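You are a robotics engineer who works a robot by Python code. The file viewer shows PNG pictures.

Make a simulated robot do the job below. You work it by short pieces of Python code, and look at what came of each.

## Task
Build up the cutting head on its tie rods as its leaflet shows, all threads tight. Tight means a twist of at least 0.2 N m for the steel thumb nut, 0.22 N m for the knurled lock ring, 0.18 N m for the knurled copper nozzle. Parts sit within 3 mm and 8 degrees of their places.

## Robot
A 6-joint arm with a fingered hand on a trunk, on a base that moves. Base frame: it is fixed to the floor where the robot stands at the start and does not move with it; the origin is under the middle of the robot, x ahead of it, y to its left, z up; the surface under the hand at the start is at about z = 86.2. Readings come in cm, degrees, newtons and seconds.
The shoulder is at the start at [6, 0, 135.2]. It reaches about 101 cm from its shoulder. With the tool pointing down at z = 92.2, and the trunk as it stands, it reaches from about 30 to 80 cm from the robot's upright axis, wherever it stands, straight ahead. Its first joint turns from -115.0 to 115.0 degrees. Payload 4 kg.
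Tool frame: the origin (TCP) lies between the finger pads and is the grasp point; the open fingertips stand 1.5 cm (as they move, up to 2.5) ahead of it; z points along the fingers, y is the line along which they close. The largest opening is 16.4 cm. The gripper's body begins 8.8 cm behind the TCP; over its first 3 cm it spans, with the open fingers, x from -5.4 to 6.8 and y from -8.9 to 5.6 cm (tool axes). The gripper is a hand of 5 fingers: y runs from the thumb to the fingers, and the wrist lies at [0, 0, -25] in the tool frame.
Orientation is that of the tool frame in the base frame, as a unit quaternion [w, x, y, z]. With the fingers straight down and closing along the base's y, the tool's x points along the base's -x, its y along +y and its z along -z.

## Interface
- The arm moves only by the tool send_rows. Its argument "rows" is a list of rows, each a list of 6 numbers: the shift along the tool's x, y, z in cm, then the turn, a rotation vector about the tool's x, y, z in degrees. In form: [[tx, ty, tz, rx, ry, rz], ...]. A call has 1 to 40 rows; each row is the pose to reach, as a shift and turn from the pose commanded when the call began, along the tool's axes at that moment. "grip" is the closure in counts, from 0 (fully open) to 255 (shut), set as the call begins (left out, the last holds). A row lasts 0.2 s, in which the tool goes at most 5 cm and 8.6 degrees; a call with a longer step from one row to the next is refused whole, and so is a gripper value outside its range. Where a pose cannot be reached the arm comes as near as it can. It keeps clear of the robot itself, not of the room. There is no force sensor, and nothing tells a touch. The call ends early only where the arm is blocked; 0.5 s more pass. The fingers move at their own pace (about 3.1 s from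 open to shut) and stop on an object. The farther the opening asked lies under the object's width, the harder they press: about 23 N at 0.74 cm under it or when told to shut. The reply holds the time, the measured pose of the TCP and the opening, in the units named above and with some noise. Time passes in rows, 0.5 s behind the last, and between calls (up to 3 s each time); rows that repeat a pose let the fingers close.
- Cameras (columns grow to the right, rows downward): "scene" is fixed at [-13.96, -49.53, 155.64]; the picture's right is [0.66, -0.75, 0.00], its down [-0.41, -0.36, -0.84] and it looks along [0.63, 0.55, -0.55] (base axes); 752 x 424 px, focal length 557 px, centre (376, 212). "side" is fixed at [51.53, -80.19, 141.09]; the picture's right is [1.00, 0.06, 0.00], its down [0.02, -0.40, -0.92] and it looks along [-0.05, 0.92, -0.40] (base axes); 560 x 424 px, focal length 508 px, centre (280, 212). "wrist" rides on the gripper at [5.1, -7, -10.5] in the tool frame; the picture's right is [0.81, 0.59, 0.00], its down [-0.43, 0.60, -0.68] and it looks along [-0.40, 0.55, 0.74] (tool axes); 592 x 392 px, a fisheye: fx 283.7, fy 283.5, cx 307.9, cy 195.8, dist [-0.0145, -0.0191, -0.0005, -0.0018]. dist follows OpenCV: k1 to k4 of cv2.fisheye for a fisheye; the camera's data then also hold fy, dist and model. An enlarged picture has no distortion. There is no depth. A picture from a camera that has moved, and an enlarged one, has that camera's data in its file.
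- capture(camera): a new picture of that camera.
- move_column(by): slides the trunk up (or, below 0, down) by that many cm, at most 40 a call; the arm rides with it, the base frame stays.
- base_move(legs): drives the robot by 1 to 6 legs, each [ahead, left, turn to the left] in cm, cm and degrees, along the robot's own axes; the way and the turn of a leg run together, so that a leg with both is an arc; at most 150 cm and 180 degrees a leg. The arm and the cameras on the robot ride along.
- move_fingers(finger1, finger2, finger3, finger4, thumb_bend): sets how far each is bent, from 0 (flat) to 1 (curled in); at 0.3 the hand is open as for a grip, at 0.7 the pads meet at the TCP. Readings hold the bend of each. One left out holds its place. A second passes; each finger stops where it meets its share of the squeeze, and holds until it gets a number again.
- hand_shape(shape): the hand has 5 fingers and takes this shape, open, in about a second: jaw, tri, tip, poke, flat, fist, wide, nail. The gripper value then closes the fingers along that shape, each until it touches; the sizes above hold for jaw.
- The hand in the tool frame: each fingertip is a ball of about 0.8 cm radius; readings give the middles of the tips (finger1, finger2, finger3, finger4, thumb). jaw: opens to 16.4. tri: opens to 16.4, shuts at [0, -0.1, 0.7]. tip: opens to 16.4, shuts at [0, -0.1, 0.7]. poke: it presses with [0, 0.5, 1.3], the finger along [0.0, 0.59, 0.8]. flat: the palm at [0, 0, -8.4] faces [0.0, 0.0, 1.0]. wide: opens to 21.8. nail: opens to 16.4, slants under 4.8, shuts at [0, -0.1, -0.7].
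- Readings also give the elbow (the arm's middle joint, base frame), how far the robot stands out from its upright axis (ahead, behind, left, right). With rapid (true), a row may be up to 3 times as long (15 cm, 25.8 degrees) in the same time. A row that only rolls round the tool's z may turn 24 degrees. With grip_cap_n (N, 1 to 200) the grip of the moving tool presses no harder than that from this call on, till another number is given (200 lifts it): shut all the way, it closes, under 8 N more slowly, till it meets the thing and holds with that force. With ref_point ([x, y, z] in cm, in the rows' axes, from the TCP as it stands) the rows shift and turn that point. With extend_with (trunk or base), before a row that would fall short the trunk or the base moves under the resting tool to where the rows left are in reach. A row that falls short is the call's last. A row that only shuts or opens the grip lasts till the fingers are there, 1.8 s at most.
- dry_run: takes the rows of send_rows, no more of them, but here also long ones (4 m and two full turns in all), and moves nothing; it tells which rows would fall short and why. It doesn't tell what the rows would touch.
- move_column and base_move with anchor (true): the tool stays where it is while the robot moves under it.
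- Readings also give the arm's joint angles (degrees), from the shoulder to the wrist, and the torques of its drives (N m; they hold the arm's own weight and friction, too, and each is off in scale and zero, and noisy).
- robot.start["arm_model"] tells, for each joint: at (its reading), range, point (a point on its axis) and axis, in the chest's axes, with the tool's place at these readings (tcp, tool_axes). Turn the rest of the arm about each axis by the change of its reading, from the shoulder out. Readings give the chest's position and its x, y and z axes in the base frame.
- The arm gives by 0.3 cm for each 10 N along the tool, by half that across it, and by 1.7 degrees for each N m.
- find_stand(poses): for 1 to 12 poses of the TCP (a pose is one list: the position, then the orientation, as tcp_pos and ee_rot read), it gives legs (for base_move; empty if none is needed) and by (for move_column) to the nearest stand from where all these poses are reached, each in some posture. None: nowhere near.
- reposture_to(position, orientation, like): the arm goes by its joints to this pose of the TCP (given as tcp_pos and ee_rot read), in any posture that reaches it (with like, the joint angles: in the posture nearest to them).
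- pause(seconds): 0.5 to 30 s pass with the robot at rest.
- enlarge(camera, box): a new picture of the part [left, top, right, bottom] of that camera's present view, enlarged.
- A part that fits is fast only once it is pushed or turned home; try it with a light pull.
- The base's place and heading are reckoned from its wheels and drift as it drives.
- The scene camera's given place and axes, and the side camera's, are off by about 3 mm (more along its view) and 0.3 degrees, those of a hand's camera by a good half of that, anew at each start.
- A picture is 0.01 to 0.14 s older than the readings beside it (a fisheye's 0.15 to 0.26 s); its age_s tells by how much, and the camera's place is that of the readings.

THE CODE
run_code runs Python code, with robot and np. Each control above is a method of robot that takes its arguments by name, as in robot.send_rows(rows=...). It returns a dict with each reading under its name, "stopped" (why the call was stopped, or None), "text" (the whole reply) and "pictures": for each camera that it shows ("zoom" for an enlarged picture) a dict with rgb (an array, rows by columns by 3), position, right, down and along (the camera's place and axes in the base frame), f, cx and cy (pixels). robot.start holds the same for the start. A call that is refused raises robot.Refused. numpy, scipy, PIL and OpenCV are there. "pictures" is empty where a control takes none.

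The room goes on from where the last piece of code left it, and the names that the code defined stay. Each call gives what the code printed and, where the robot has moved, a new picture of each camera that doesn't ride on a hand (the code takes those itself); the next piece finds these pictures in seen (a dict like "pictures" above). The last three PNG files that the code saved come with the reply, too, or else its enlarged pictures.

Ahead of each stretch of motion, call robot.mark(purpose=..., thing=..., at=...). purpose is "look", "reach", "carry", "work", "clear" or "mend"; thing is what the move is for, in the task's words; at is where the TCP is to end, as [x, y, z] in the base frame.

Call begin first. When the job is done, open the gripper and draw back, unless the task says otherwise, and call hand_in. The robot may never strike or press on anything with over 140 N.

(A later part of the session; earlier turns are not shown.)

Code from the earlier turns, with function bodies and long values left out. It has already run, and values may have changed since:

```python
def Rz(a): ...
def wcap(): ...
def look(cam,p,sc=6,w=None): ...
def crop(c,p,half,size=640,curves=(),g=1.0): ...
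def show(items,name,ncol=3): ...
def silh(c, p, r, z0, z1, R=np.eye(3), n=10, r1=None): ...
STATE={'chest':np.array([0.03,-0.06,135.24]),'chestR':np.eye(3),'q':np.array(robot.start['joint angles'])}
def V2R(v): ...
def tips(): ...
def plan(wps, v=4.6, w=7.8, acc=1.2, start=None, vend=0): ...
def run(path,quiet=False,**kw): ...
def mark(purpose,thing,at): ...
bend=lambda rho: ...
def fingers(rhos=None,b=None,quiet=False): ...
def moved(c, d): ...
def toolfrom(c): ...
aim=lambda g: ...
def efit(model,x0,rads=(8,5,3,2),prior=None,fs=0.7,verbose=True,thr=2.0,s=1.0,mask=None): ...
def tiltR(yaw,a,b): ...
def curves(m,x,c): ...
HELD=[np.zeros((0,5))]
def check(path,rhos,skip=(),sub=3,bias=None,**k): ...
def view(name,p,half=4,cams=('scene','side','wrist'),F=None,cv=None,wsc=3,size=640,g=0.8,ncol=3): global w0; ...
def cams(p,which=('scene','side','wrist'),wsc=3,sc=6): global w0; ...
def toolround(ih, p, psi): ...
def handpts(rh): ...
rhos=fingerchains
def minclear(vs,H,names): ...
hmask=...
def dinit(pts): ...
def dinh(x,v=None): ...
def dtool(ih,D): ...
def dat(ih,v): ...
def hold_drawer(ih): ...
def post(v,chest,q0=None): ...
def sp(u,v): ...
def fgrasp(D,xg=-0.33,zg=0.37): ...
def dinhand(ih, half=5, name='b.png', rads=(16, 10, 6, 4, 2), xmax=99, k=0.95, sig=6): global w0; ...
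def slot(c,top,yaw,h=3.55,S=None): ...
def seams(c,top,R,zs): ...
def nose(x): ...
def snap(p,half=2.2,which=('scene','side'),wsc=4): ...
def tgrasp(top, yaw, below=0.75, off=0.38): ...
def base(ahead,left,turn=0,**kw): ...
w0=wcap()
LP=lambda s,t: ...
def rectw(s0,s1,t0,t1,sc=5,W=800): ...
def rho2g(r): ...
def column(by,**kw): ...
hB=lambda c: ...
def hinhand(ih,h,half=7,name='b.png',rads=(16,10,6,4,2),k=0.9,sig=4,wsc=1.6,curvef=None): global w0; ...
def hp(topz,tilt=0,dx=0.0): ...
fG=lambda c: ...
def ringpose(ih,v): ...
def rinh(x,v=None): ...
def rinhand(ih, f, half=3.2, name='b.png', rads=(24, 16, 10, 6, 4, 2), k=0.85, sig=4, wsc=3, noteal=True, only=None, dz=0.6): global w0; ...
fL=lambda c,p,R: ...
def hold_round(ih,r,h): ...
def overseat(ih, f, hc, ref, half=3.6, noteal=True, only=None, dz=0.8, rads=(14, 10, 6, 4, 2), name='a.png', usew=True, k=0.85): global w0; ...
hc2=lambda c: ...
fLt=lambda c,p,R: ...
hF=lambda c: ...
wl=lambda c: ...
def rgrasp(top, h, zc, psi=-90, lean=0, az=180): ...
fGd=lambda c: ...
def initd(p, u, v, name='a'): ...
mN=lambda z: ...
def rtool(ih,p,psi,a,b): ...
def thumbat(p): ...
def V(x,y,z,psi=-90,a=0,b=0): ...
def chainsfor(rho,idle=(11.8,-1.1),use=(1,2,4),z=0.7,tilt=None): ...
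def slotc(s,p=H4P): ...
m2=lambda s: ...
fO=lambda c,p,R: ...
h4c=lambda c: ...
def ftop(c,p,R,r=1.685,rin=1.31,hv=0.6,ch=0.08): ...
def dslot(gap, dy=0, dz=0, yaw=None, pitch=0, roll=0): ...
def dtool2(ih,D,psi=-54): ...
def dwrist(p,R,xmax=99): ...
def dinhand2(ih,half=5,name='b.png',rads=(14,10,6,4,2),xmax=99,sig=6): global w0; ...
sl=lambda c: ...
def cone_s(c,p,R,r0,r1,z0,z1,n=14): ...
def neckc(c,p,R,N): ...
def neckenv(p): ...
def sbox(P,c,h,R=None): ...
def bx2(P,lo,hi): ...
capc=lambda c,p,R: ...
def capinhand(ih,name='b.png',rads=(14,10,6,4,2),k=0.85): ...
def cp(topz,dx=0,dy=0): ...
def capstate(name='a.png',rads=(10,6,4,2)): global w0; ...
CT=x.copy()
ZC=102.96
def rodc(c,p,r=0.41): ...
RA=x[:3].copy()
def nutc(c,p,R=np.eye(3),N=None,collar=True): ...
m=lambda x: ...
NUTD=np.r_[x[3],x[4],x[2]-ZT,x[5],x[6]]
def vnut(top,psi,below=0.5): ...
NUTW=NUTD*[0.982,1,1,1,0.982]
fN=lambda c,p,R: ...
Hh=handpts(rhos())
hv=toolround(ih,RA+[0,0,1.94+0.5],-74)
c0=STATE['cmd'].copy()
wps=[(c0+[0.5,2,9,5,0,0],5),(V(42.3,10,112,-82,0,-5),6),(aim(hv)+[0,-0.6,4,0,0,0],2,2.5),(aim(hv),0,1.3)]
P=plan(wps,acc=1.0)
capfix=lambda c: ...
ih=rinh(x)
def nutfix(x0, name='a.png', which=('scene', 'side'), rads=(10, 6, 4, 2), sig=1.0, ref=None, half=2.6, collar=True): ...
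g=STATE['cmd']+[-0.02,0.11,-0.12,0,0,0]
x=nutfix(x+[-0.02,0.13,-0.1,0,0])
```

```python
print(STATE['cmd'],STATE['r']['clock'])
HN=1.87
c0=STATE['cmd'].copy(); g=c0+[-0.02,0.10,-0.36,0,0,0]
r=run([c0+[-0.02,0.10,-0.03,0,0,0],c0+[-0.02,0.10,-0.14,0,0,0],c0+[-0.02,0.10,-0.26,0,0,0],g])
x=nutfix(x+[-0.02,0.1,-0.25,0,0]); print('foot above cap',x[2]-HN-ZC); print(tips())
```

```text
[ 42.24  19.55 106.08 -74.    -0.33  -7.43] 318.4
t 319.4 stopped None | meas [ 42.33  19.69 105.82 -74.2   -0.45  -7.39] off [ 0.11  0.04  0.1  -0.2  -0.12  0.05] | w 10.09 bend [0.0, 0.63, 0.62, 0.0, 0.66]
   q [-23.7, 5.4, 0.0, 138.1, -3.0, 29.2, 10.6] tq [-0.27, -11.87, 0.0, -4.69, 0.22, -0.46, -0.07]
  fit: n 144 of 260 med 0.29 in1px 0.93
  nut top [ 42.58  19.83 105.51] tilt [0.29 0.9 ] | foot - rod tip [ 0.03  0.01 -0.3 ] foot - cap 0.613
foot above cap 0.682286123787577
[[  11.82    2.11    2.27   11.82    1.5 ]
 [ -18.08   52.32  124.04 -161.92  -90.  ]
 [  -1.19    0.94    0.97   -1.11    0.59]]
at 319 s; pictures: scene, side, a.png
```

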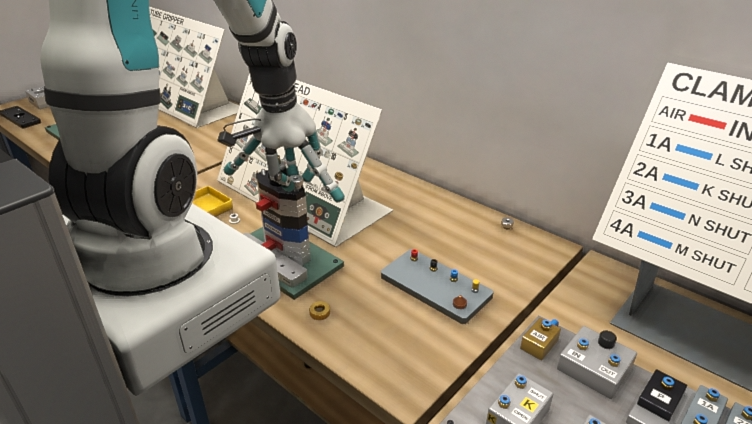

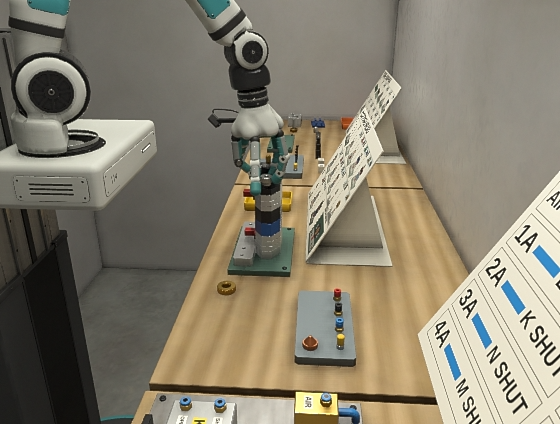

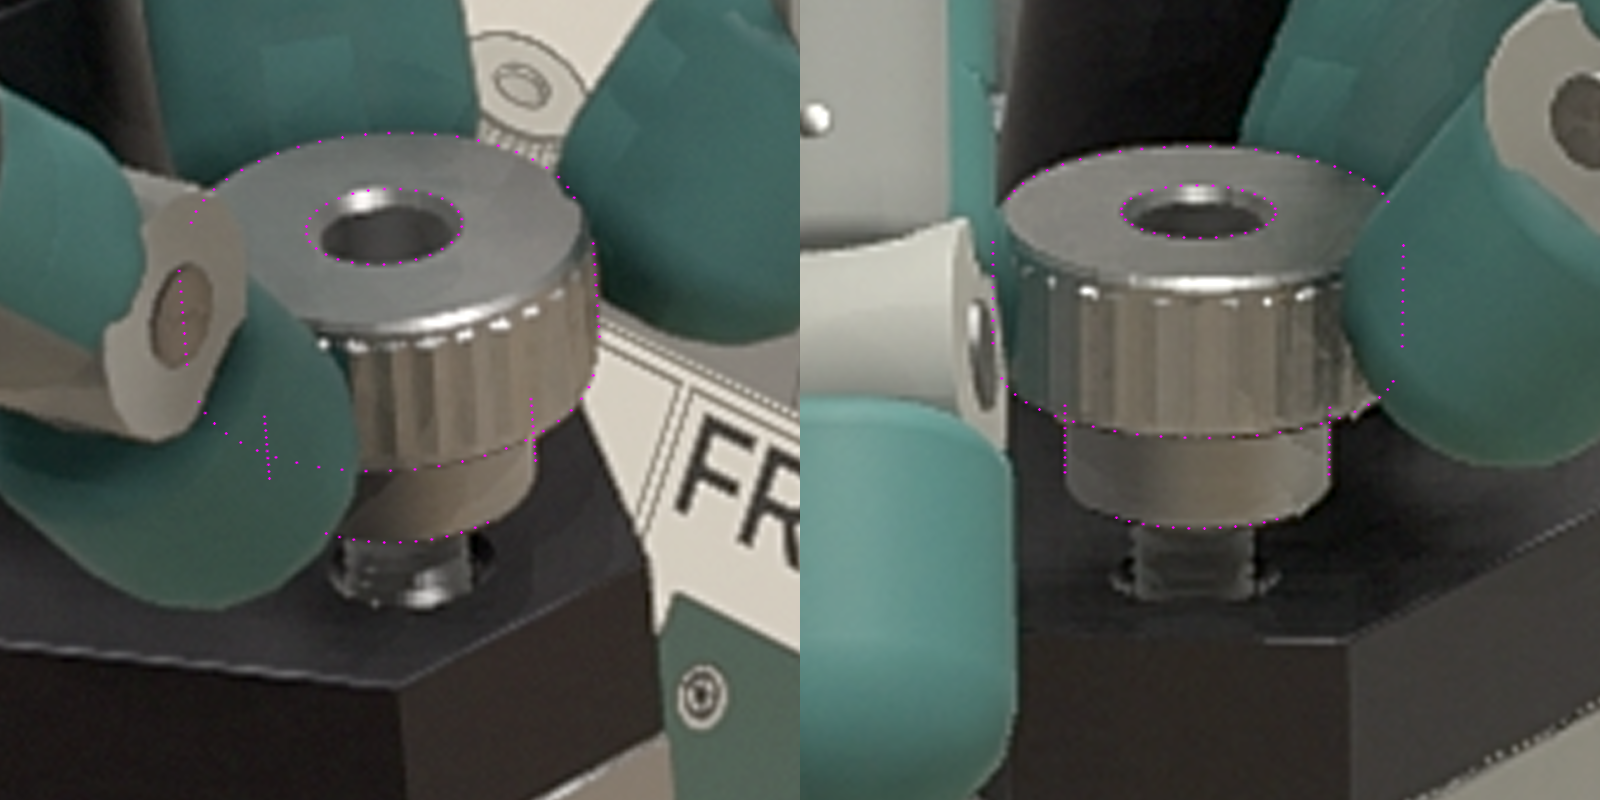

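```python
c0=STATE['cmd'].copy()
r=run([c0+[-0.03,0,-0.1,0,0,0],c0+[-0.05,0,-0.2,0,0,0],c0+[-0.05,0,-0.3,0,0,0]])
x=nutfix(x+[-0.02,0.0,-0.12,0,0],rads=(16,10,6,4,2)); print('foot above cap',x[2]-HN-ZC); print(tips())
```

```text
t 320.1 stopped None | meas [ 42.26  19.57 105.7  -74.2   -0.54  -7.45] off [ 0.09 -0.08  0.28 -0.2  -0.21 -0.02] | w 10.09 bend [0.0, 0.63, 0.62, 0.0, 0.66]
   q [-23.7, 5.6, 0.0, 138.3, -3.0, 28.7, 10.6] tq [0.18, -11.67, 0.54, -3.35, -0.07, -0.02, -0.06]
  fit: n 149 of 260 med 0.25 in1px 0.93
  nut top [ 42.53  19.83 105.42] tilt [-0.19  0.3 ] | foot - rod tip [-0.01 -0.   -0.39] foot - cap 0.522
foot above cap 0.5920346911760817
[[  11.82    2.11    2.27   11.82    1.5 ]
 [ -18.08   52.32  124.04 -161.92  -90.  ]
 [  -1.19    0.94    0.97   -1.11    0.59]]
at 320 s; pictures: scene, side, a.png
```

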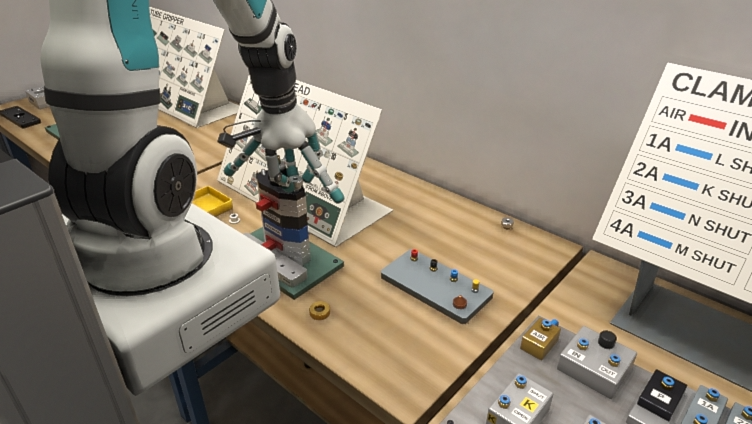

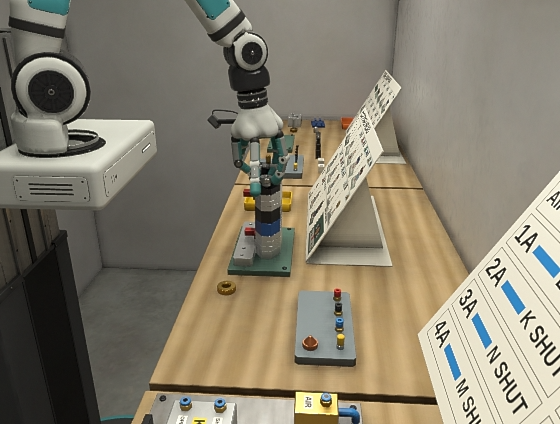

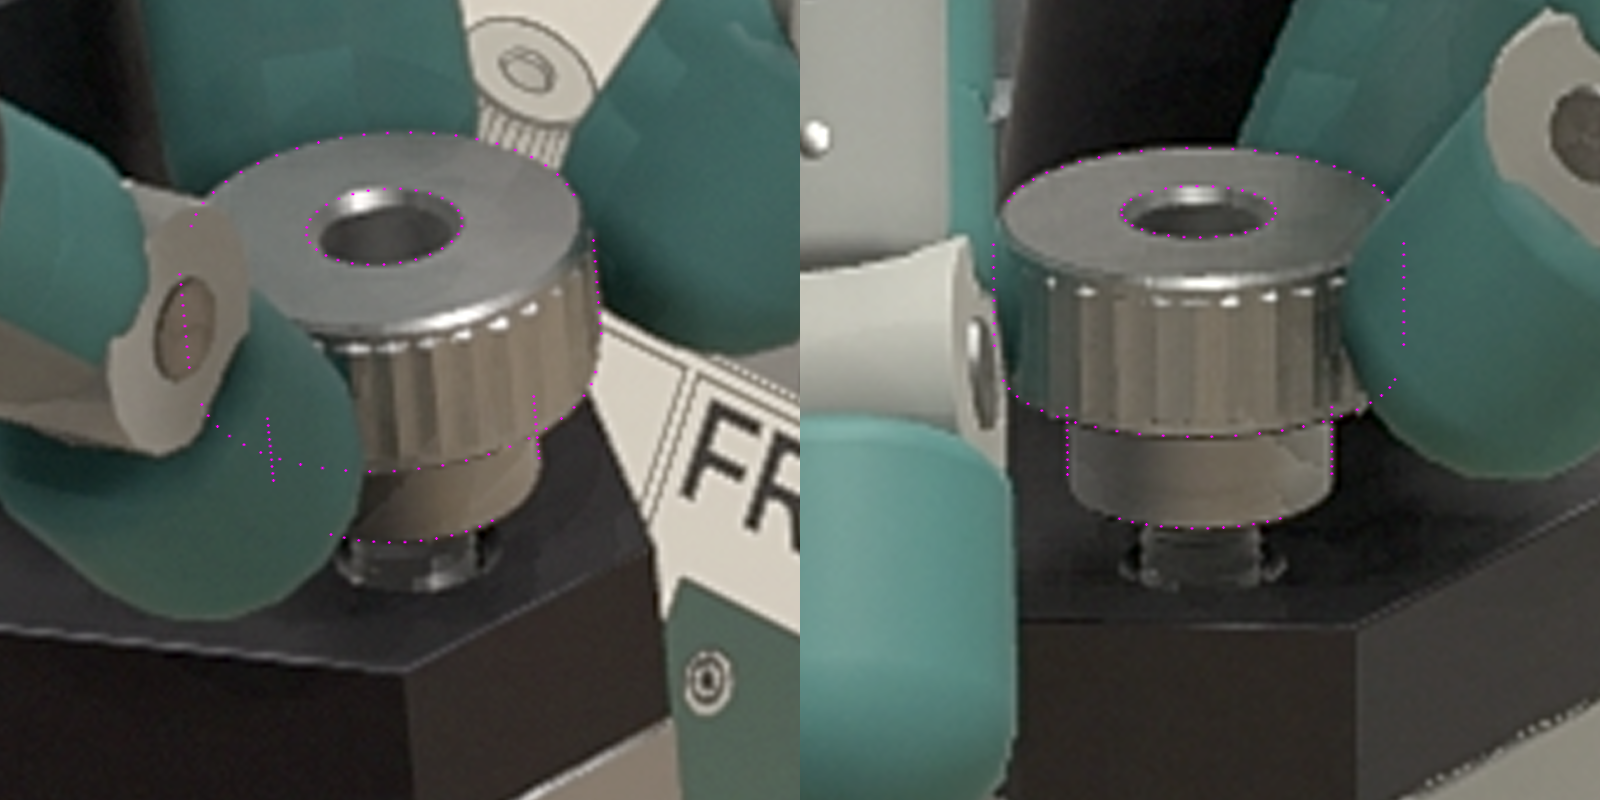

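```python
ih=rinhand(ih,fN,half=2.8,name=None)
def turnpath(v0,axis_xy,dpsi,n,dz=0,ease=True):
    out=[]
    for k in range(1,n+1):
        t=k/n; a=dpsi*t; v=v0.copy(); v[:2]=axis_xy+(Rz(a)@np.r_[v0[:2]-axis_xy,0])[:2]; v[2]+=dz*t; v[3]+=a; out.append(v)
    return np.array(out)
c0=STATE['cmd'].copy(); ax=(c0[:3]+V2R(c0)@(ih[0]-ih[1][:,2]*0.6))[:2]; print('axis in cmd terms',ax)
mark('work','first steel thumb nut',c0)
P=turnpath(c0,ax,-70,9,dz=-0.03)
r=run(P)
x=nutfix(np.r_[RA[:2],x[2]-0.03,0,0]); print('foot above cap',x[2]-HN-ZC); print(tips())
```

```text
fit: n 57 of 98 med 0.21 in1px 0.95
  tips on part: r [11.93  2.03  2.18 11.93  1.62] z [ 0.9  -0.61 -0.64  0.6  -0.69] 
  in an upright hand: [ 0.19  0.05 -0.12 -2.63  7.06]
axis in cmd terms [42.38 19.7 ]
t 322.5 stopped None | meas [  42.43   19.88  105.62 -144.04   -0.19   -7.65] off [ 0.16  0.    0.23 -0.04  0.14 -0.22] | w 10.06 bend [0.0, 0.62, 0.63, 0.0, 0.66]
   q [-28.1, 9.4, 0.0, 133.4, -12.7, 37.0, 92.3] tq [-0.62, -11.72, -0.2, -3.56, 0.26, 0.47, 0.04]
  fit: n 104 of 260 med 0.23 in1px 0.94
  nut top [ 42.52  19.83 105.4 ] tilt [0.2 0.2] | foot - rod tip [-0.01  0.01 -0.41] foot - cap 0.504
foot above cap 0.5743174650829701
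[[  11.82    2.17    2.19   11.82    1.72]
 [ -18.08   45.93  127.39 -161.92  -90.  ]
 [  -1.19    0.91    0.79   -1.11    0.67]]
at 322 s; pictures: scene, side, a.png
```

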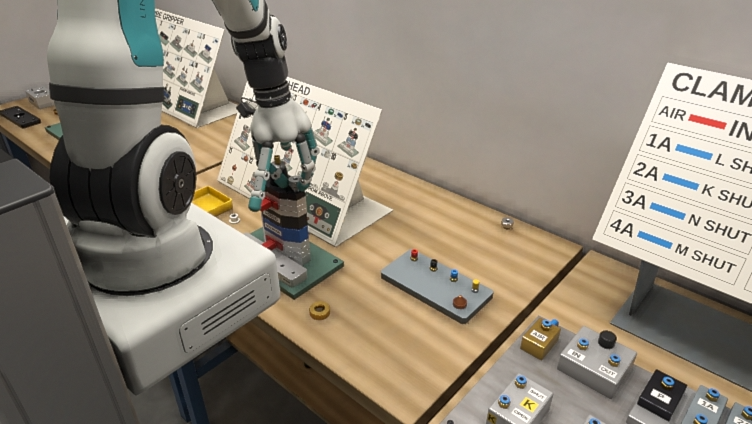

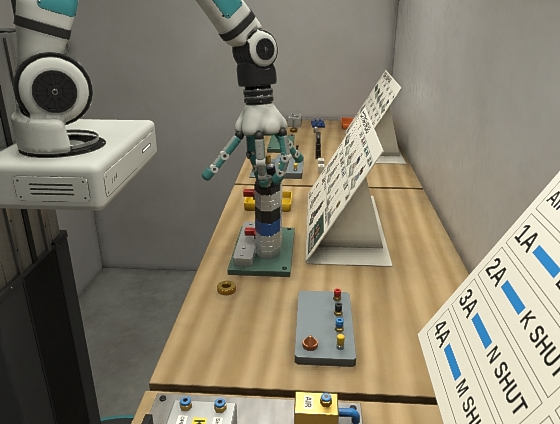

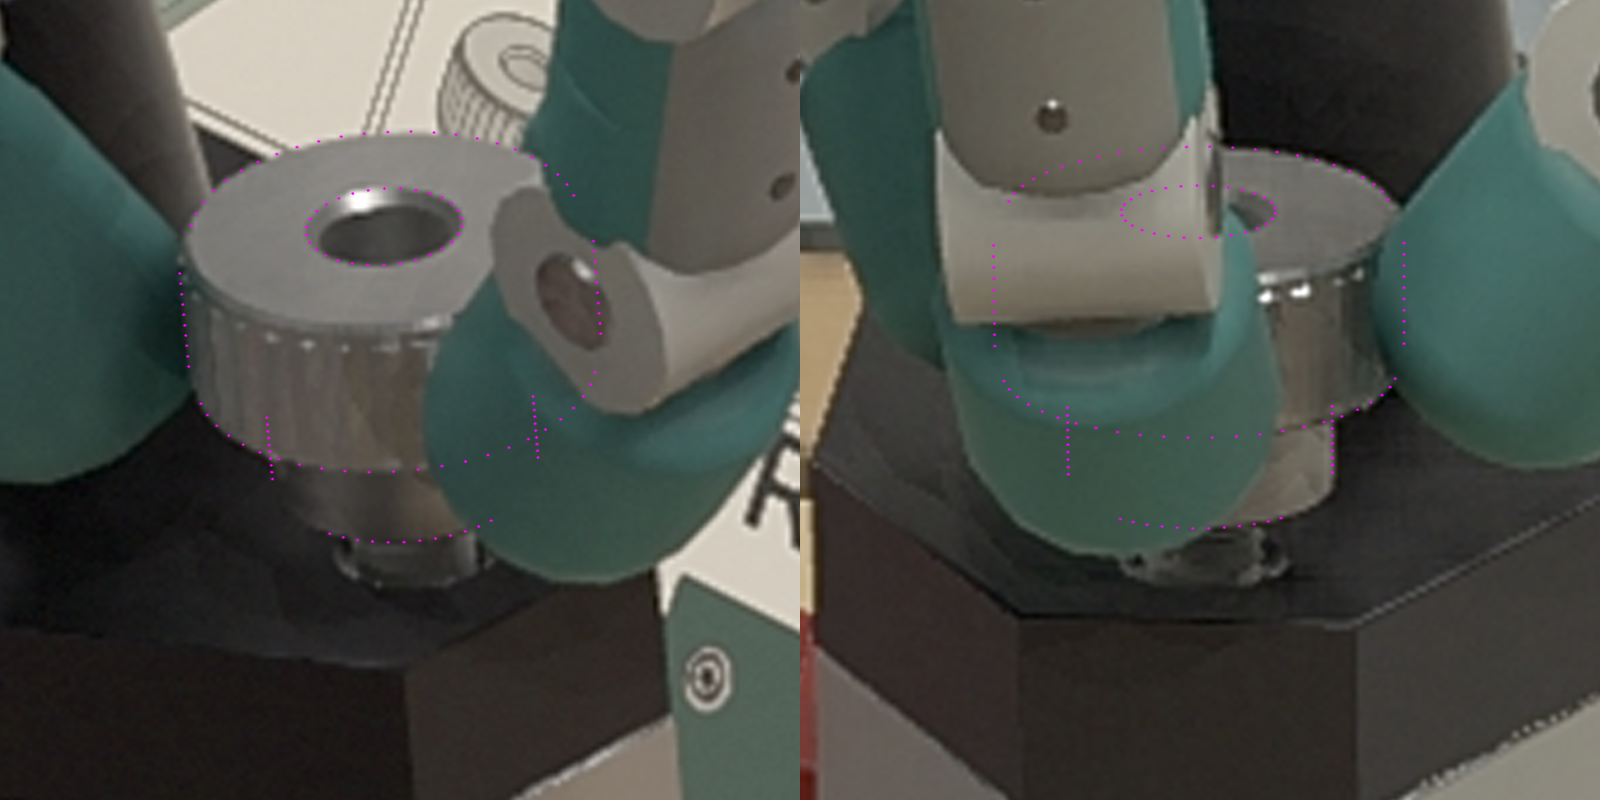

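```python
HELD[0]=np.zeros((0,5)); ZN=x[2]
r=fingers(b=[None,0.0,bend(2.7),None,bend(2.7)])
AXC=np.array([42.52,19.62]); c0=STATE['cmd'].copy(); g=V(AXC[0],AXC[1],ZN+0.22,-141.5)
r=run([(c0+g)/2,g],grip_cap_n=22); print(tips())
Hh=handpts(chainsfor(2.65,use=(2,4)))
for z in (105.6,105.0): print(z,[(p,minclear([V(RA[0],RA[1],z,p)],Hh,['neck','rod2','leaflet','drawerB','chest'])) for p in (2,-1,-4,-36,-72,-108,-139,-142,-145)])
def nuthand(top,name='b.png',k=0.85,rads=(14,10,6,4,2)):
    # where the hand's axis stands from a fixed nut: wrist picture, at the known height
    global w0
    w0=wcap(); v0=toolfrom(w0); c=look('wrist',top-[0,0,0.6],sc=3,w=w0); zt=STATE['meas'][2]-0.03
    def m(d):
        cc=moved(c,np.r_[d,zt-v0[2],0,0,0]); return [(cc,cv) for cv in nutc(cc,top,N=NUTW,collar=False)]
    d=efit(m,STATE['meas'][:2]+[0,0.22]-v0[:2],rads=rads,mask=hmask(np.r_[STATE['meas'][:2]+[0,0.22],zt,v0[3:]],k),verbose=False)
    off=v0[:2]+d-top[:2]; print('  hand axis - nut',off.round(2),'| meas',STATE['meas'][:3],'true-meas',(v0[:2]+d-STATE['meas'][:2]).round(2))
    if name: show([crop(moved(c,np.r_[d,zt-v0[2],0,0,0]),top-[0,0,0.6],3.5,700,curves=curves(m,d,c),g=0.7)],name)
    return off
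nuthand(np.r_[RA[:2],ZN])
x=nutfix(np.r_[RA[:2],ZN,0,0])
```

```text
t 323.8 stopped None | meas [  42.19   19.8   105.47 -143.93   -0.42   -7.58] off [-0.08 -0.08  0.08  0.07 -0.08 -0.15] | w 9.96 bend [0.0, 0.52, 0.59, 0.0, 0.6]
   q [-28.1, 9.5, 0.0, 133.5, -12.7, 36.9, 92.4] tq [-0.16, -12.98, 0.11, -4.29, 0.09, -0.04, 0.0]
[[  11.82    4.09    2.86   11.82    2.74]
 [ -18.08   55.07  126.75 -161.92  -89.58]
 [  -1.19    1.39    0.8    -1.11    0.7 ]]
t 324.7 stopped None | meas [  42.6    19.53  105.63 -141.36   -0.11    0.04] off [ 0.08 -0.09  0.01  0.14 -0.11  0.04] | w 9.96 bend [0.0, 0.36, 0.6, 0.0, 0.6]
   q [-22.6, 9.7, 0.0, 132.4, 0.0, 37.9, 74.0] tq [-0.91, -13.41, -0.2, -4.04, 0.11, 0.03, 0.04]
[[  11.82    7.65    2.76   11.82    2.74]
 [ -18.08   54.15  126.45 -161.92  -89.58]
 [  -1.19    1.23    0.69   -1.11    0.7 ]]
105.6 [(2, (0.23, 'neck', 'f3')), (-1, (0.4, 'neck', 'f3')), (-4, (0.57, 'neck', 'f3')), (-36, (2.16, 'neck', 'f3')), (-72, (3.61, 'neck', 'f3')), (-108, (2.22, 'neck', 'thumb')), (-139, (0.69, 'neck', 'thumb')), (-142, (0.53, 'neck', 'thumb')), (-145, (0.36, 'neck', 'thumb'))]
105.0 [(2, (0.14, 'neck', 'f3')), (-1, (0.32, 'neck', 'f3')), (-4, (0.48, 'neck', 'f3')), (-36, (2.07, 'rod2', 'f2')), (-72, (3.53, 'neck', 'f3')), (-108, (2.07, 'rod2', 'f1')), (-139, (0.61, 'neck', 'thumb')), (-142, (0.44, 'neck', 'thumb')), (-145, (0.28, 'neck', 'thumb'))]
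  hand axis - nut [-0.06 -0.07] | meas [ 42.6   19.53 105.63] true-meas [-0.13  0.23]
  fit: n 137 of 260 med 0.26 in1px 0.96
  nut top [ 42.53  19.84 105.4 ] tilt [-0.62  0.29] | foot - rod tip [-0.   -0.01 -0.41] foot - cap 0.498
at 325 s; pictures: scene, side, b.png, a.png
```

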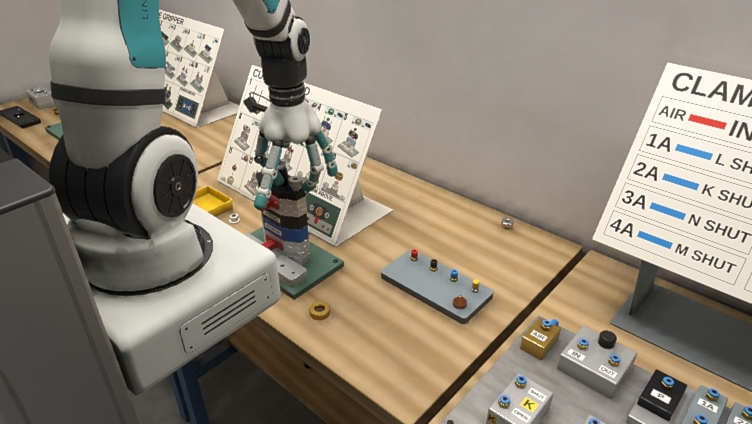

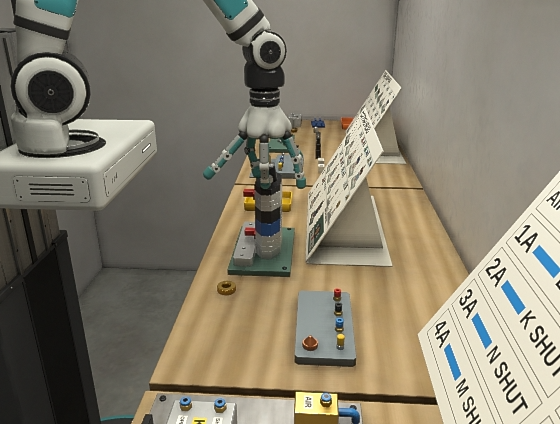

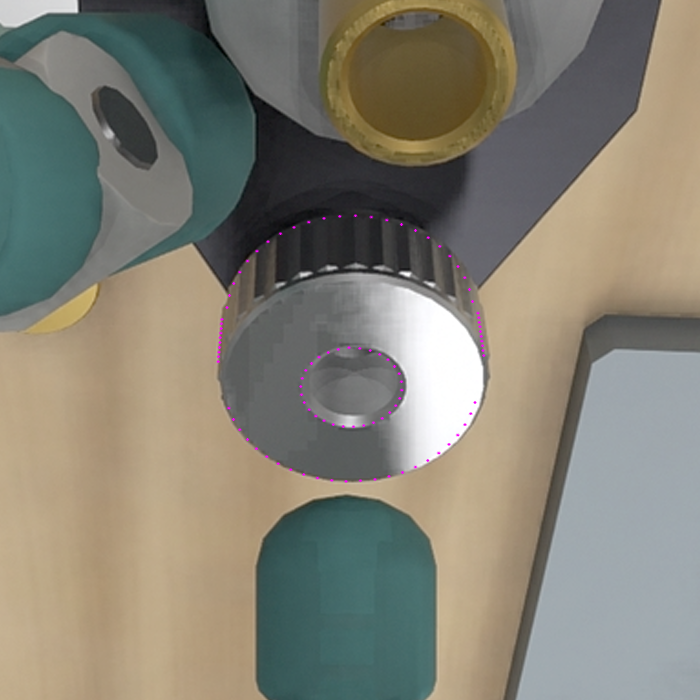

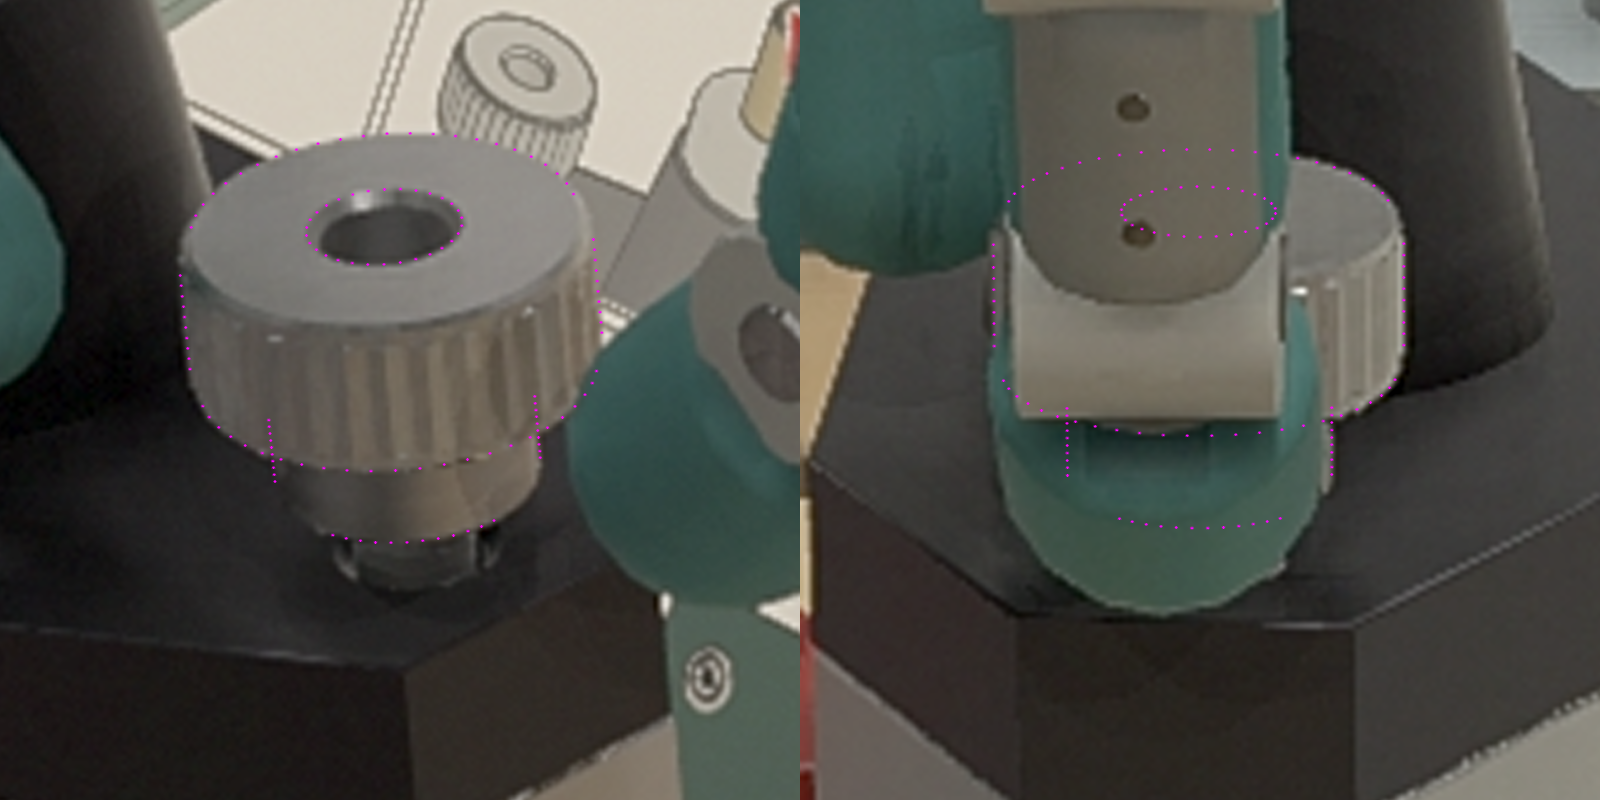

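```python
def roll(dpsi,shift=(0,0,0),step=23.6,**kw):
    c0=STATE['cmd'].copy(); n=int(np.ceil(abs(dpsi)/step)); sh=np.r_[shift,0,0,0]
    P=[c0+(sh+[0,0,0,dpsi,0,0])*k/n for k in range(1,n+1)]
    try: return run(P,**kw)
    except robot.Refused as ex:
        print('refused:',str(ex)[:200]); P=[c0+np.array([0,0,0,dpsi,0,0])*k/n for k in range(1,n+1)]
        if np.abs(sh).max()>0: P.append(P[-1]+sh)
        return run(P,**kw)
r=roll(139.5,shift=(0.04,0.05,-0.02)); print(tips())
nuthand(np.r_[RA[:2],ZN],name=None)
r=fingers([None,None,1.7,None,1.7])
cs=view('c.png',np.r_[RA[:2],ZN-0.5],half=4.5,wsc=2.5)
```

```text
t 326.4 stopped None | meas [ 42.59  19.52 105.62  -1.83   0.    -0.  ] off [ 0.03 -0.15  0.02  0.17  0.   -0.  ] | w 9.96 bend [0.0, 0.0, 0.6, 0.0, 0.6]
   q [-22.6, 9.9, 0.0, 132.2, 0.0, 37.8, -65.5] tq [0.43, -13.87, 0.15, -4.15, 0.09, 0.08, 0.03]
[[  11.82   11.75    2.76   11.82    2.74]
 [ -18.08   53.97  126.45 -161.92  -89.58]
 [  -1.19   -1.09    0.69   -1.11    0.7 ]]
  hand axis - nut [-0.01  0.03] | meas [ 42.59  19.52 105.62] true-meas [-0.08  0.34]
t 327.7 stopped None | meas [ 42.61  19.47 105.65  -2.18  -0.12   0.11] off [ 0.05 -0.2   0.05 -0.18 -0.12  0.11] | w 10.03 bend [0.0, 0.0, 0.64, 0.0, 0.65]
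   q [-22.6, 9.8, 0.0, 132.2, -0.1, 37.9, -65.2] tq [-0.77, -12.68, 0.06, -4.5, 0.46, 0.12, -0.04]
[[  11.82   11.75    1.96   11.82    1.79]
 [ -18.08   53.97  123.53 -161.92  -90.96]
 [  -1.19   -1.09    0.81   -1.11    0.74]]
at 328 s; pictures: scene, side, c.png
```

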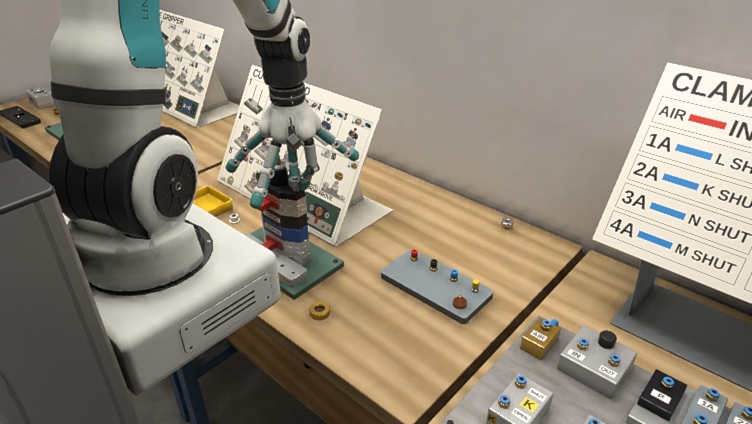

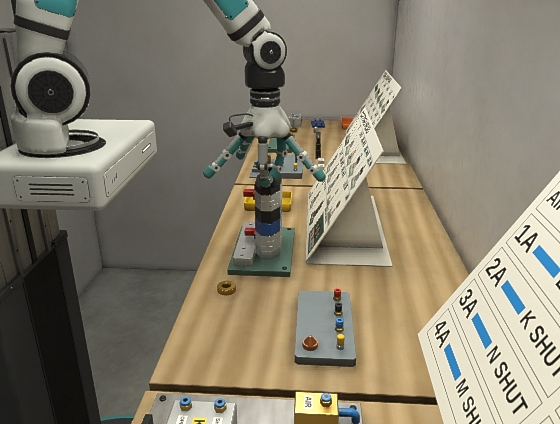

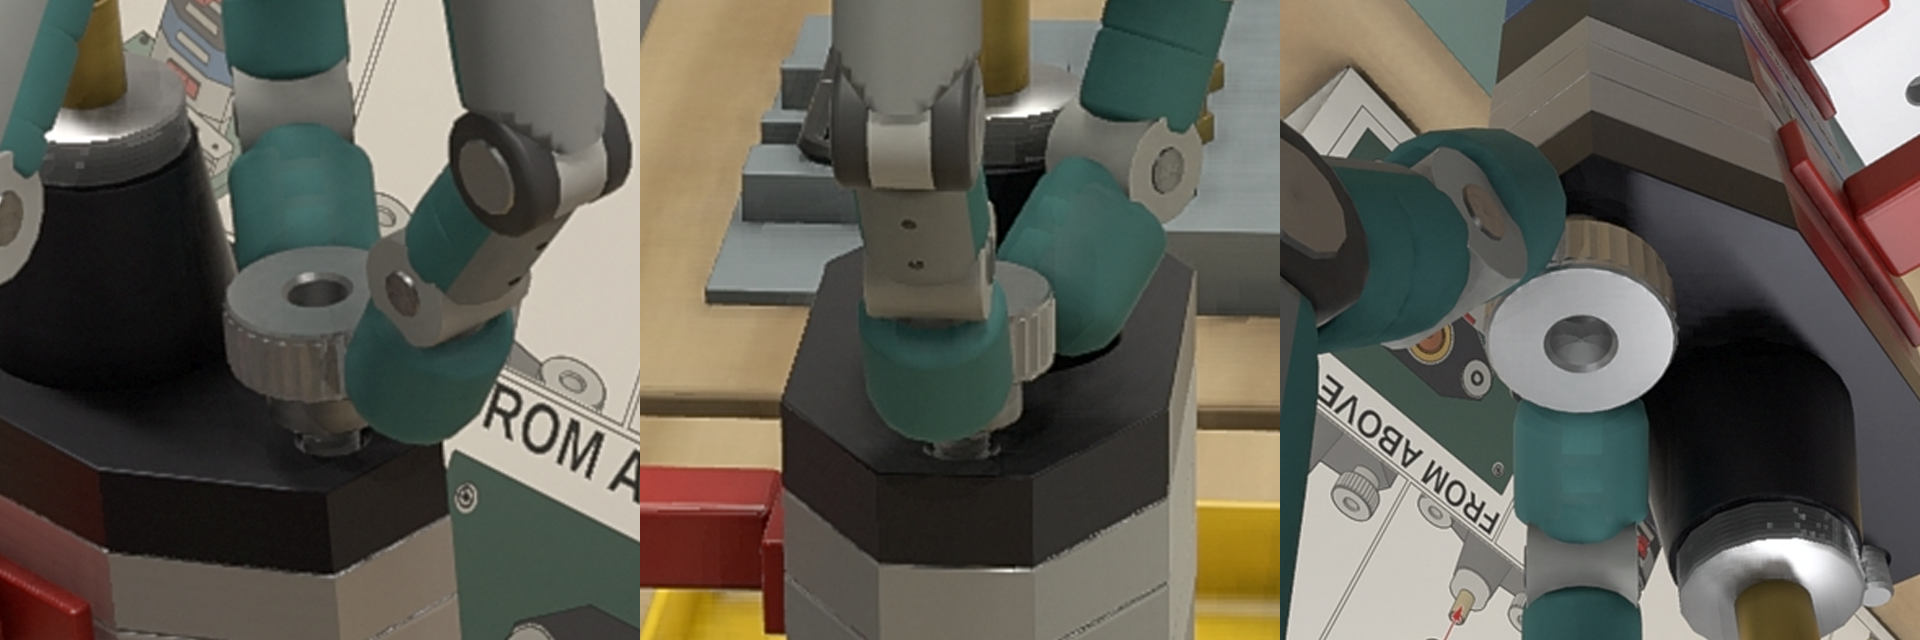

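```python
r=roll(-139.5,shift=(0,0,-0.05)); print(tips()[:, [2,4]])
r=fingers([None,None,2.6,None,2.6],quiet=True)
def nutz(top,z0,name=None,which=('scene','side')):
    cs=cams(np.r_[top[:2],z0-1.0],which=which)
    m=lambda x:[(c,cv) for c in cs for cv in nutc(c,np.r_[top[:2],x[0]],collar=False)]
    x=efit(m,[z0],rads=(8,5,3,2),mask=hmask(k=0.85),verbose=False)
    if name: show([crop(c,np.r_[top[:2],x[0]-1.2],2.6,700,curves=curves(m,x,c),g=0.7) for c in cs],name)
    return x[0]
z=nutz(RA,ZN-0.05,'a.png'); print(z,ZN-z,'gap',z-HN-ZC); ZN=z
```

```text
t 329.4 stopped None | meas [  42.55   19.52  105.48 -141.72   -0.04   -0.11] off [-0.01 -0.15 -0.07 -0.22 -0.04 -0.11] | w 10.02 bend [0.0, 0.0, 0.65, 0.0, 0.64]
   q [-22.7, 10.0, 0.0, 132.3, -0.2, 37.6, 74.6] tq [-0.63, -13.78, 0.01, -5.55, 0.52, -0.31, 0.01]
[[  1.87   1.82]
 [119.17 -89.37]
 [  0.63   0.48]]
[[  11.82   11.75    2.71   11.82    2.7 ]
 [ -18.08   53.97  125.98 -161.92  -90.  ]
 [  -1.19   -1.09    0.7    -1.11    0.59]]
105.3602414578507 0.04407600723226324 gap 0.5302414578507069
at 330 s; pictures: scene, side, a.png
```

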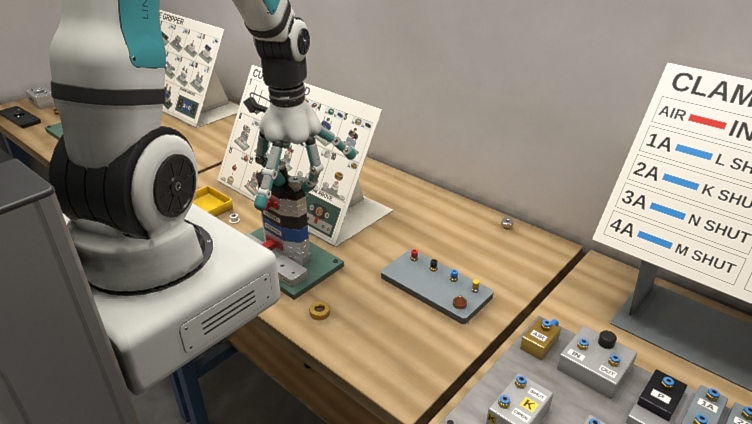

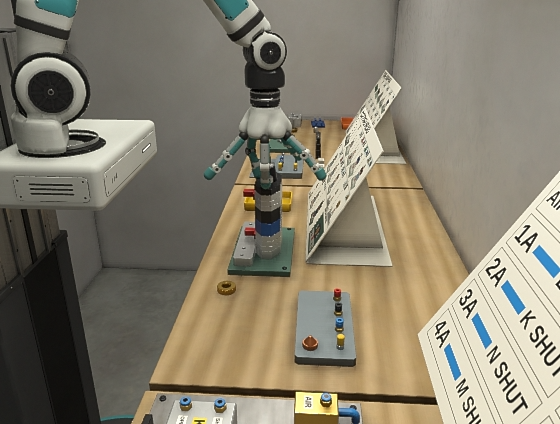

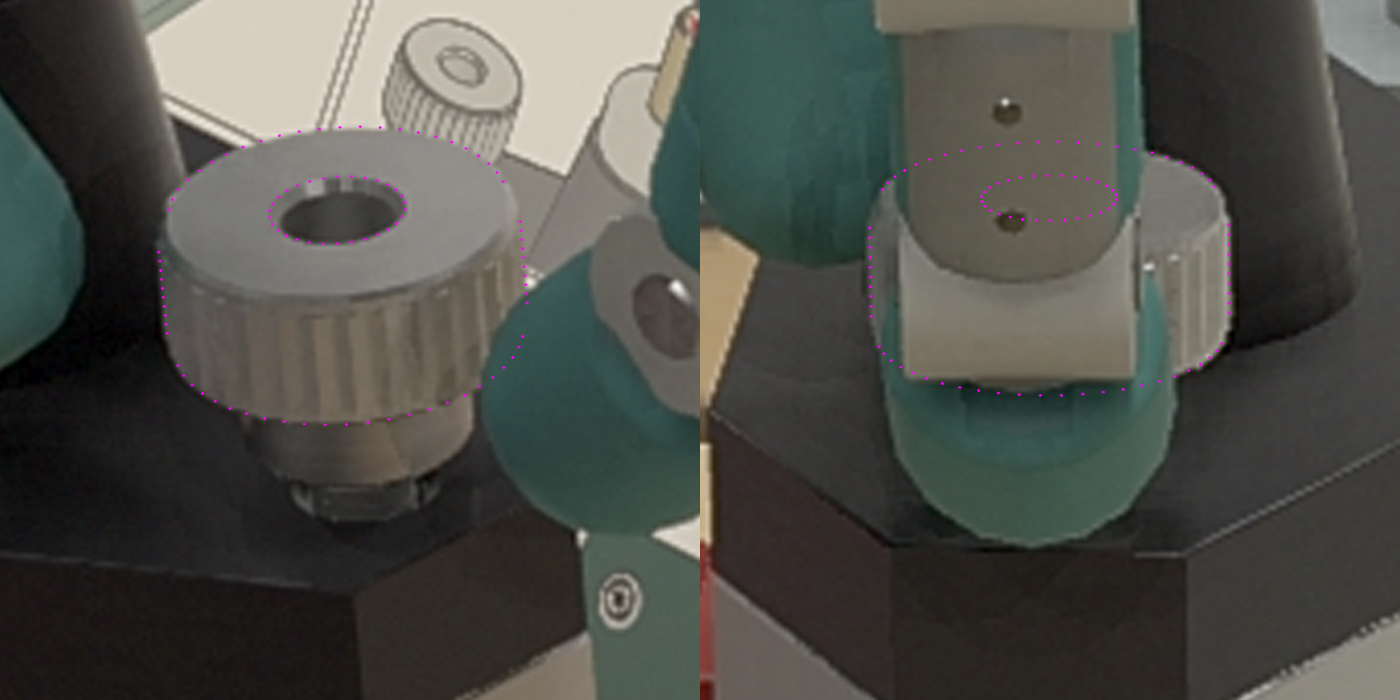

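```python
def pairstroke(top,pair,ang,zn,dz=-0.047,rin=1.7,rout=2.6):
    f=lambda rho:[rho if k in pair else None for k in range(5)]
    import io,contextlib
    with contextlib.redirect_stdout(io.StringIO()):
        r0=roll(ang); r1=fingers(f(rin)); r2=roll(-ang,shift=(0,0,dz)); T=tips()[:,list(pair)]
    return r0,r1,r2,T
def letgo(pair,rout=2.6):
    import io,contextlib
    with contextlib.redirect_stdout(io.StringIO()): return fingers([rout if k in pair else None for k in range(5)])
for k in range(9):
    r0,r1,r2,T=pairstroke(RA,(2,4),139.5,ZN); off=STATE['meas']-STATE['cmd']; letgo((2,4))
    z=nutz(RA,ZN-0.047); print(k,'t',r2['clock'],r0['stopped'],r2['stopped'],'tq7',r0['joint torques'][6],r2['joint torques'][6],'off',off[:4].round(2),'tips',T.T.round(2).tolist(),'sank %.3f gap %.3f'%(ZN-z,z-HN-ZC)); d=ZN-z; ZN=z
    if d<0.02 or ZN-HN-ZC<0.1 or abs(r2['joint torques'][6])>0.16 or r0['stopped'] or r2['stopped']: break
z=nutz(RA,ZN,'a.png')
```

```text
0 t 335.0 None None tq7 0.02 0.0 off [ 0.05 -0.12  0.06 -0.33] tips [[1.88, 117.52, 0.69], [1.82, -89.37, 0.64]] sank 0.046 gap 0.484
1 t 340.5 None None tq7 0.01 -0.02 off [ 0.02  0.   -0.1  -0.07] tips [[1.94, 122.38, 0.64], [1.76, -88.05, 0.65]] sank 0.048 gap 0.436
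2 t 346.2 None None tq7 0.05 -0.02 off [ 0.   -0.11 -0.04 -0.22] tips [[1.92, 111.36, 0.51], [2.3, -89.75, 0.56]] sank 0.039 gap 0.397
3 t 351.9 None None tq7 0.01 0.05 off [ 0.06 -0.08  0.03 -0.33] tips [[1.87, 119.17, 0.66], [1.82, -92.52, 0.51]] sank 0.045 gap 0.351
4 t 357.8 None None tq7 0.04 -0.01 off [-0.06 -0.08  0.   -0.58] tips [[1.86, 122.07, 0.54], [1.76, -90.98, 0.61]] sank 0.044 gap 0.308
5 t 363.4 None None tq7 0.04 0.02 off [-0.07  0.11  0.11 -0.33] tips [[2.07, 136.37, 0.69], [1.58, -90.0, 0.8]] sank 0.047 gap 0.261
6 t 369.3 None None tq7 -0.06 -0.02 off [-0.06 -0.08  0.04 -0.22] tips [[1.88, 121.07, 0.53], [1.82, -92.2, 0.67]] sank 0.045 gap 0.216
7 t 374.9 None None tq7 0.02 0.04 off [-0.13 -0.2   0.05 -0.22] tips [[1.82, 120.64, 0.65], [1.76, -91.63, 0.37]] sank 0.046 gap 0.170
8 t 381.0 None None tq7 0.11 -0.01 off [-0.03  0.    0.01 -0.07] tips [[1.87, 123.44, 0.57], [1.83, -89.69, 0.48]] sank 0.048 gap 0.122
at 382 s; pictures: scene, side, a.png
```

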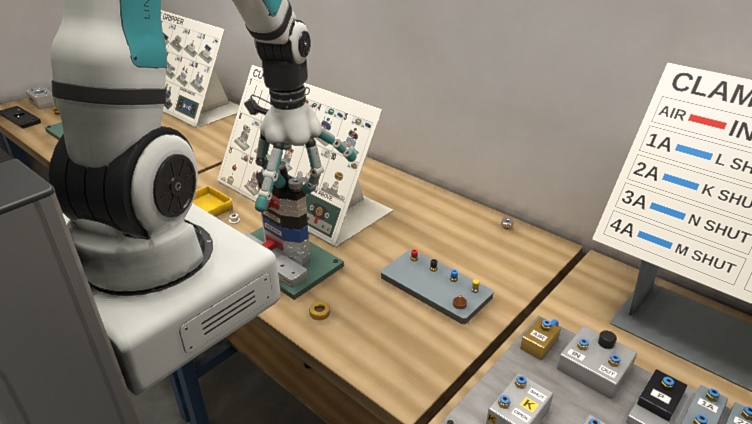

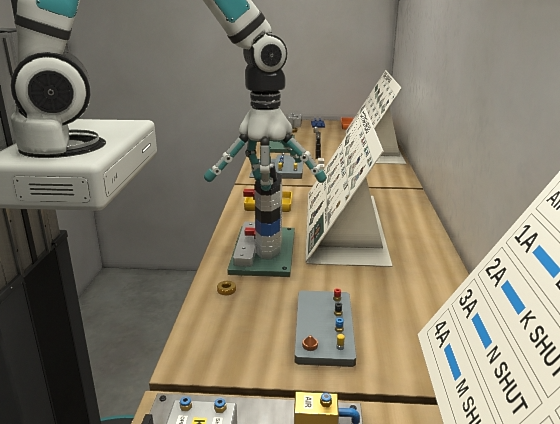

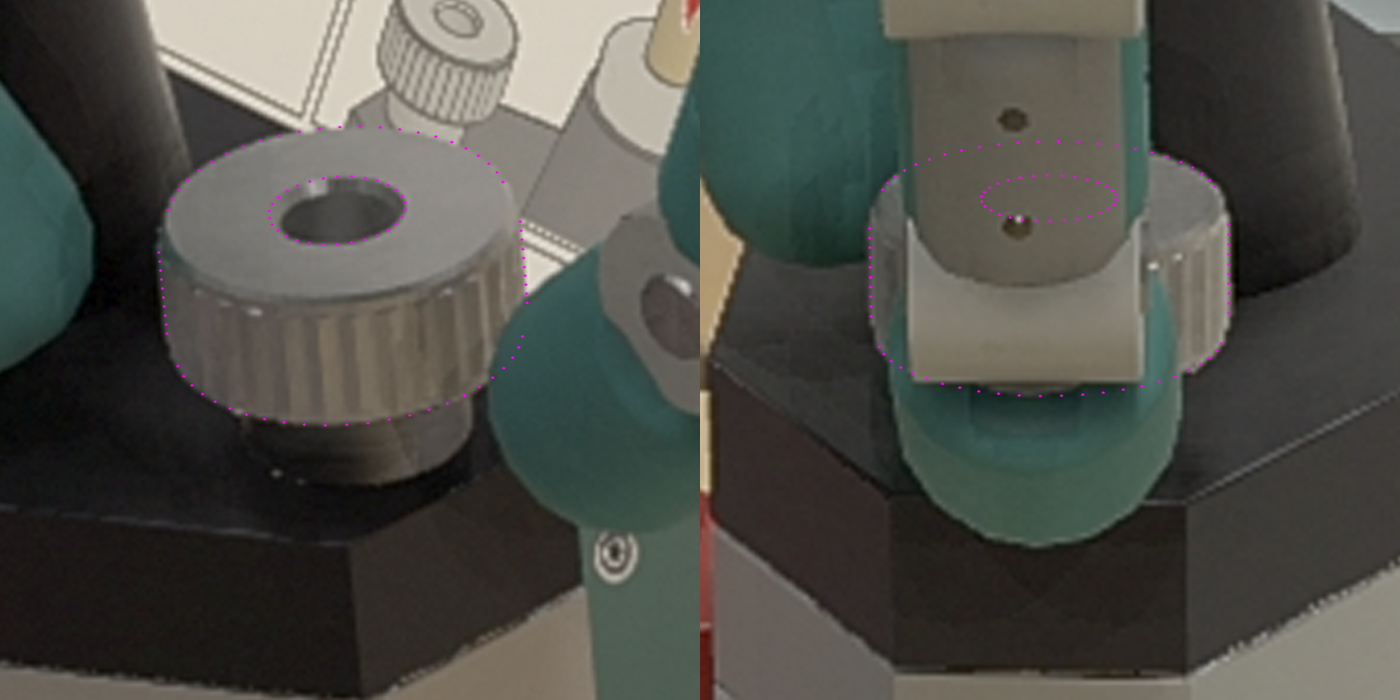

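```python
import io,contextlib
def quiet(f,*a,**k):
    with contextlib.redirect_stdout(io.StringIO()): return f(*a,**k)
done=False
for k in range(3):
    quiet(roll,139.5); quiet(fingers,[None,None,1.7,None,1.7])
    for j in range(2):
        r=quiet(roll,-69.75,shift=(0,0,-0.023)); off=STATE['meas']-STATE['cmd']; z=nutz(RA,ZN-0.02)
        print(k,j,'t',r['clock'],r['stopped'],'tq7',r['joint torques'][6],'off',off[:4].round(2),'tips',tips()[:,[2,4]].T.round(2).tolist(),'sank %.3f gap %.3f'%(ZN-z,z-HN-ZC)); ZN=z
        if abs(r['joint torques'][6])>0.13 or r['stopped']: done=True; break
    if done: break
    letgo((2,4))
z=nutz(RA,ZN,'a.png'); print(STATE['cmd'])
```

```text
0 0 t 386.2 None tq7 0.06 off [ 0.06 -0.24 -0.14 -0.11] tips [[1.77, 126.48, 0.71], [1.76, -87.72, 0.78]] sank 0.018 gap 0.104
0 1 t 387.3 None tq7 0.01 off [ 0.1  -0.02  0.   -0.07] tips [[1.97, 135.0, 0.65], [1.92, -90.0, 0.66]] sank 0.018 gap 0.086
1 0 t 392.3 None tq7 0.0 off [-0.09 -0.04  0.01 -0.18] tips [[1.92, 111.75, 0.71], [1.94, -91.18, 0.51]] sank 0.012 gap 0.073
1 1 t 393.4 None tq7 0.02 off [-0.08 -0.05  0.03 -0.07] tips [[1.95, 106.67, 0.68], [1.8, -90.95, 0.47]] sank 0.005 gap 0.068
2 0 t 398.3 None tq7 -0.02 off [ 0.17 -0.05  0.01 -0.11] tips [[1.93, 115.11, 0.58], [1.91, -90.0, 0.47]] sank -0.003 gap 0.071
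2 1 t 399.4 None tq7 -0.02 off [ 0.17  0.05  0.06 -0.22] tips [[1.93, 110.03, 0.67], [1.91, -90.0, 0.47]] sank 0.002 gap 0.069
[  42.56   19.67  104.99 -141.5     0.      0.  ]
at 400 s; pictures: scene, side, a.png
```

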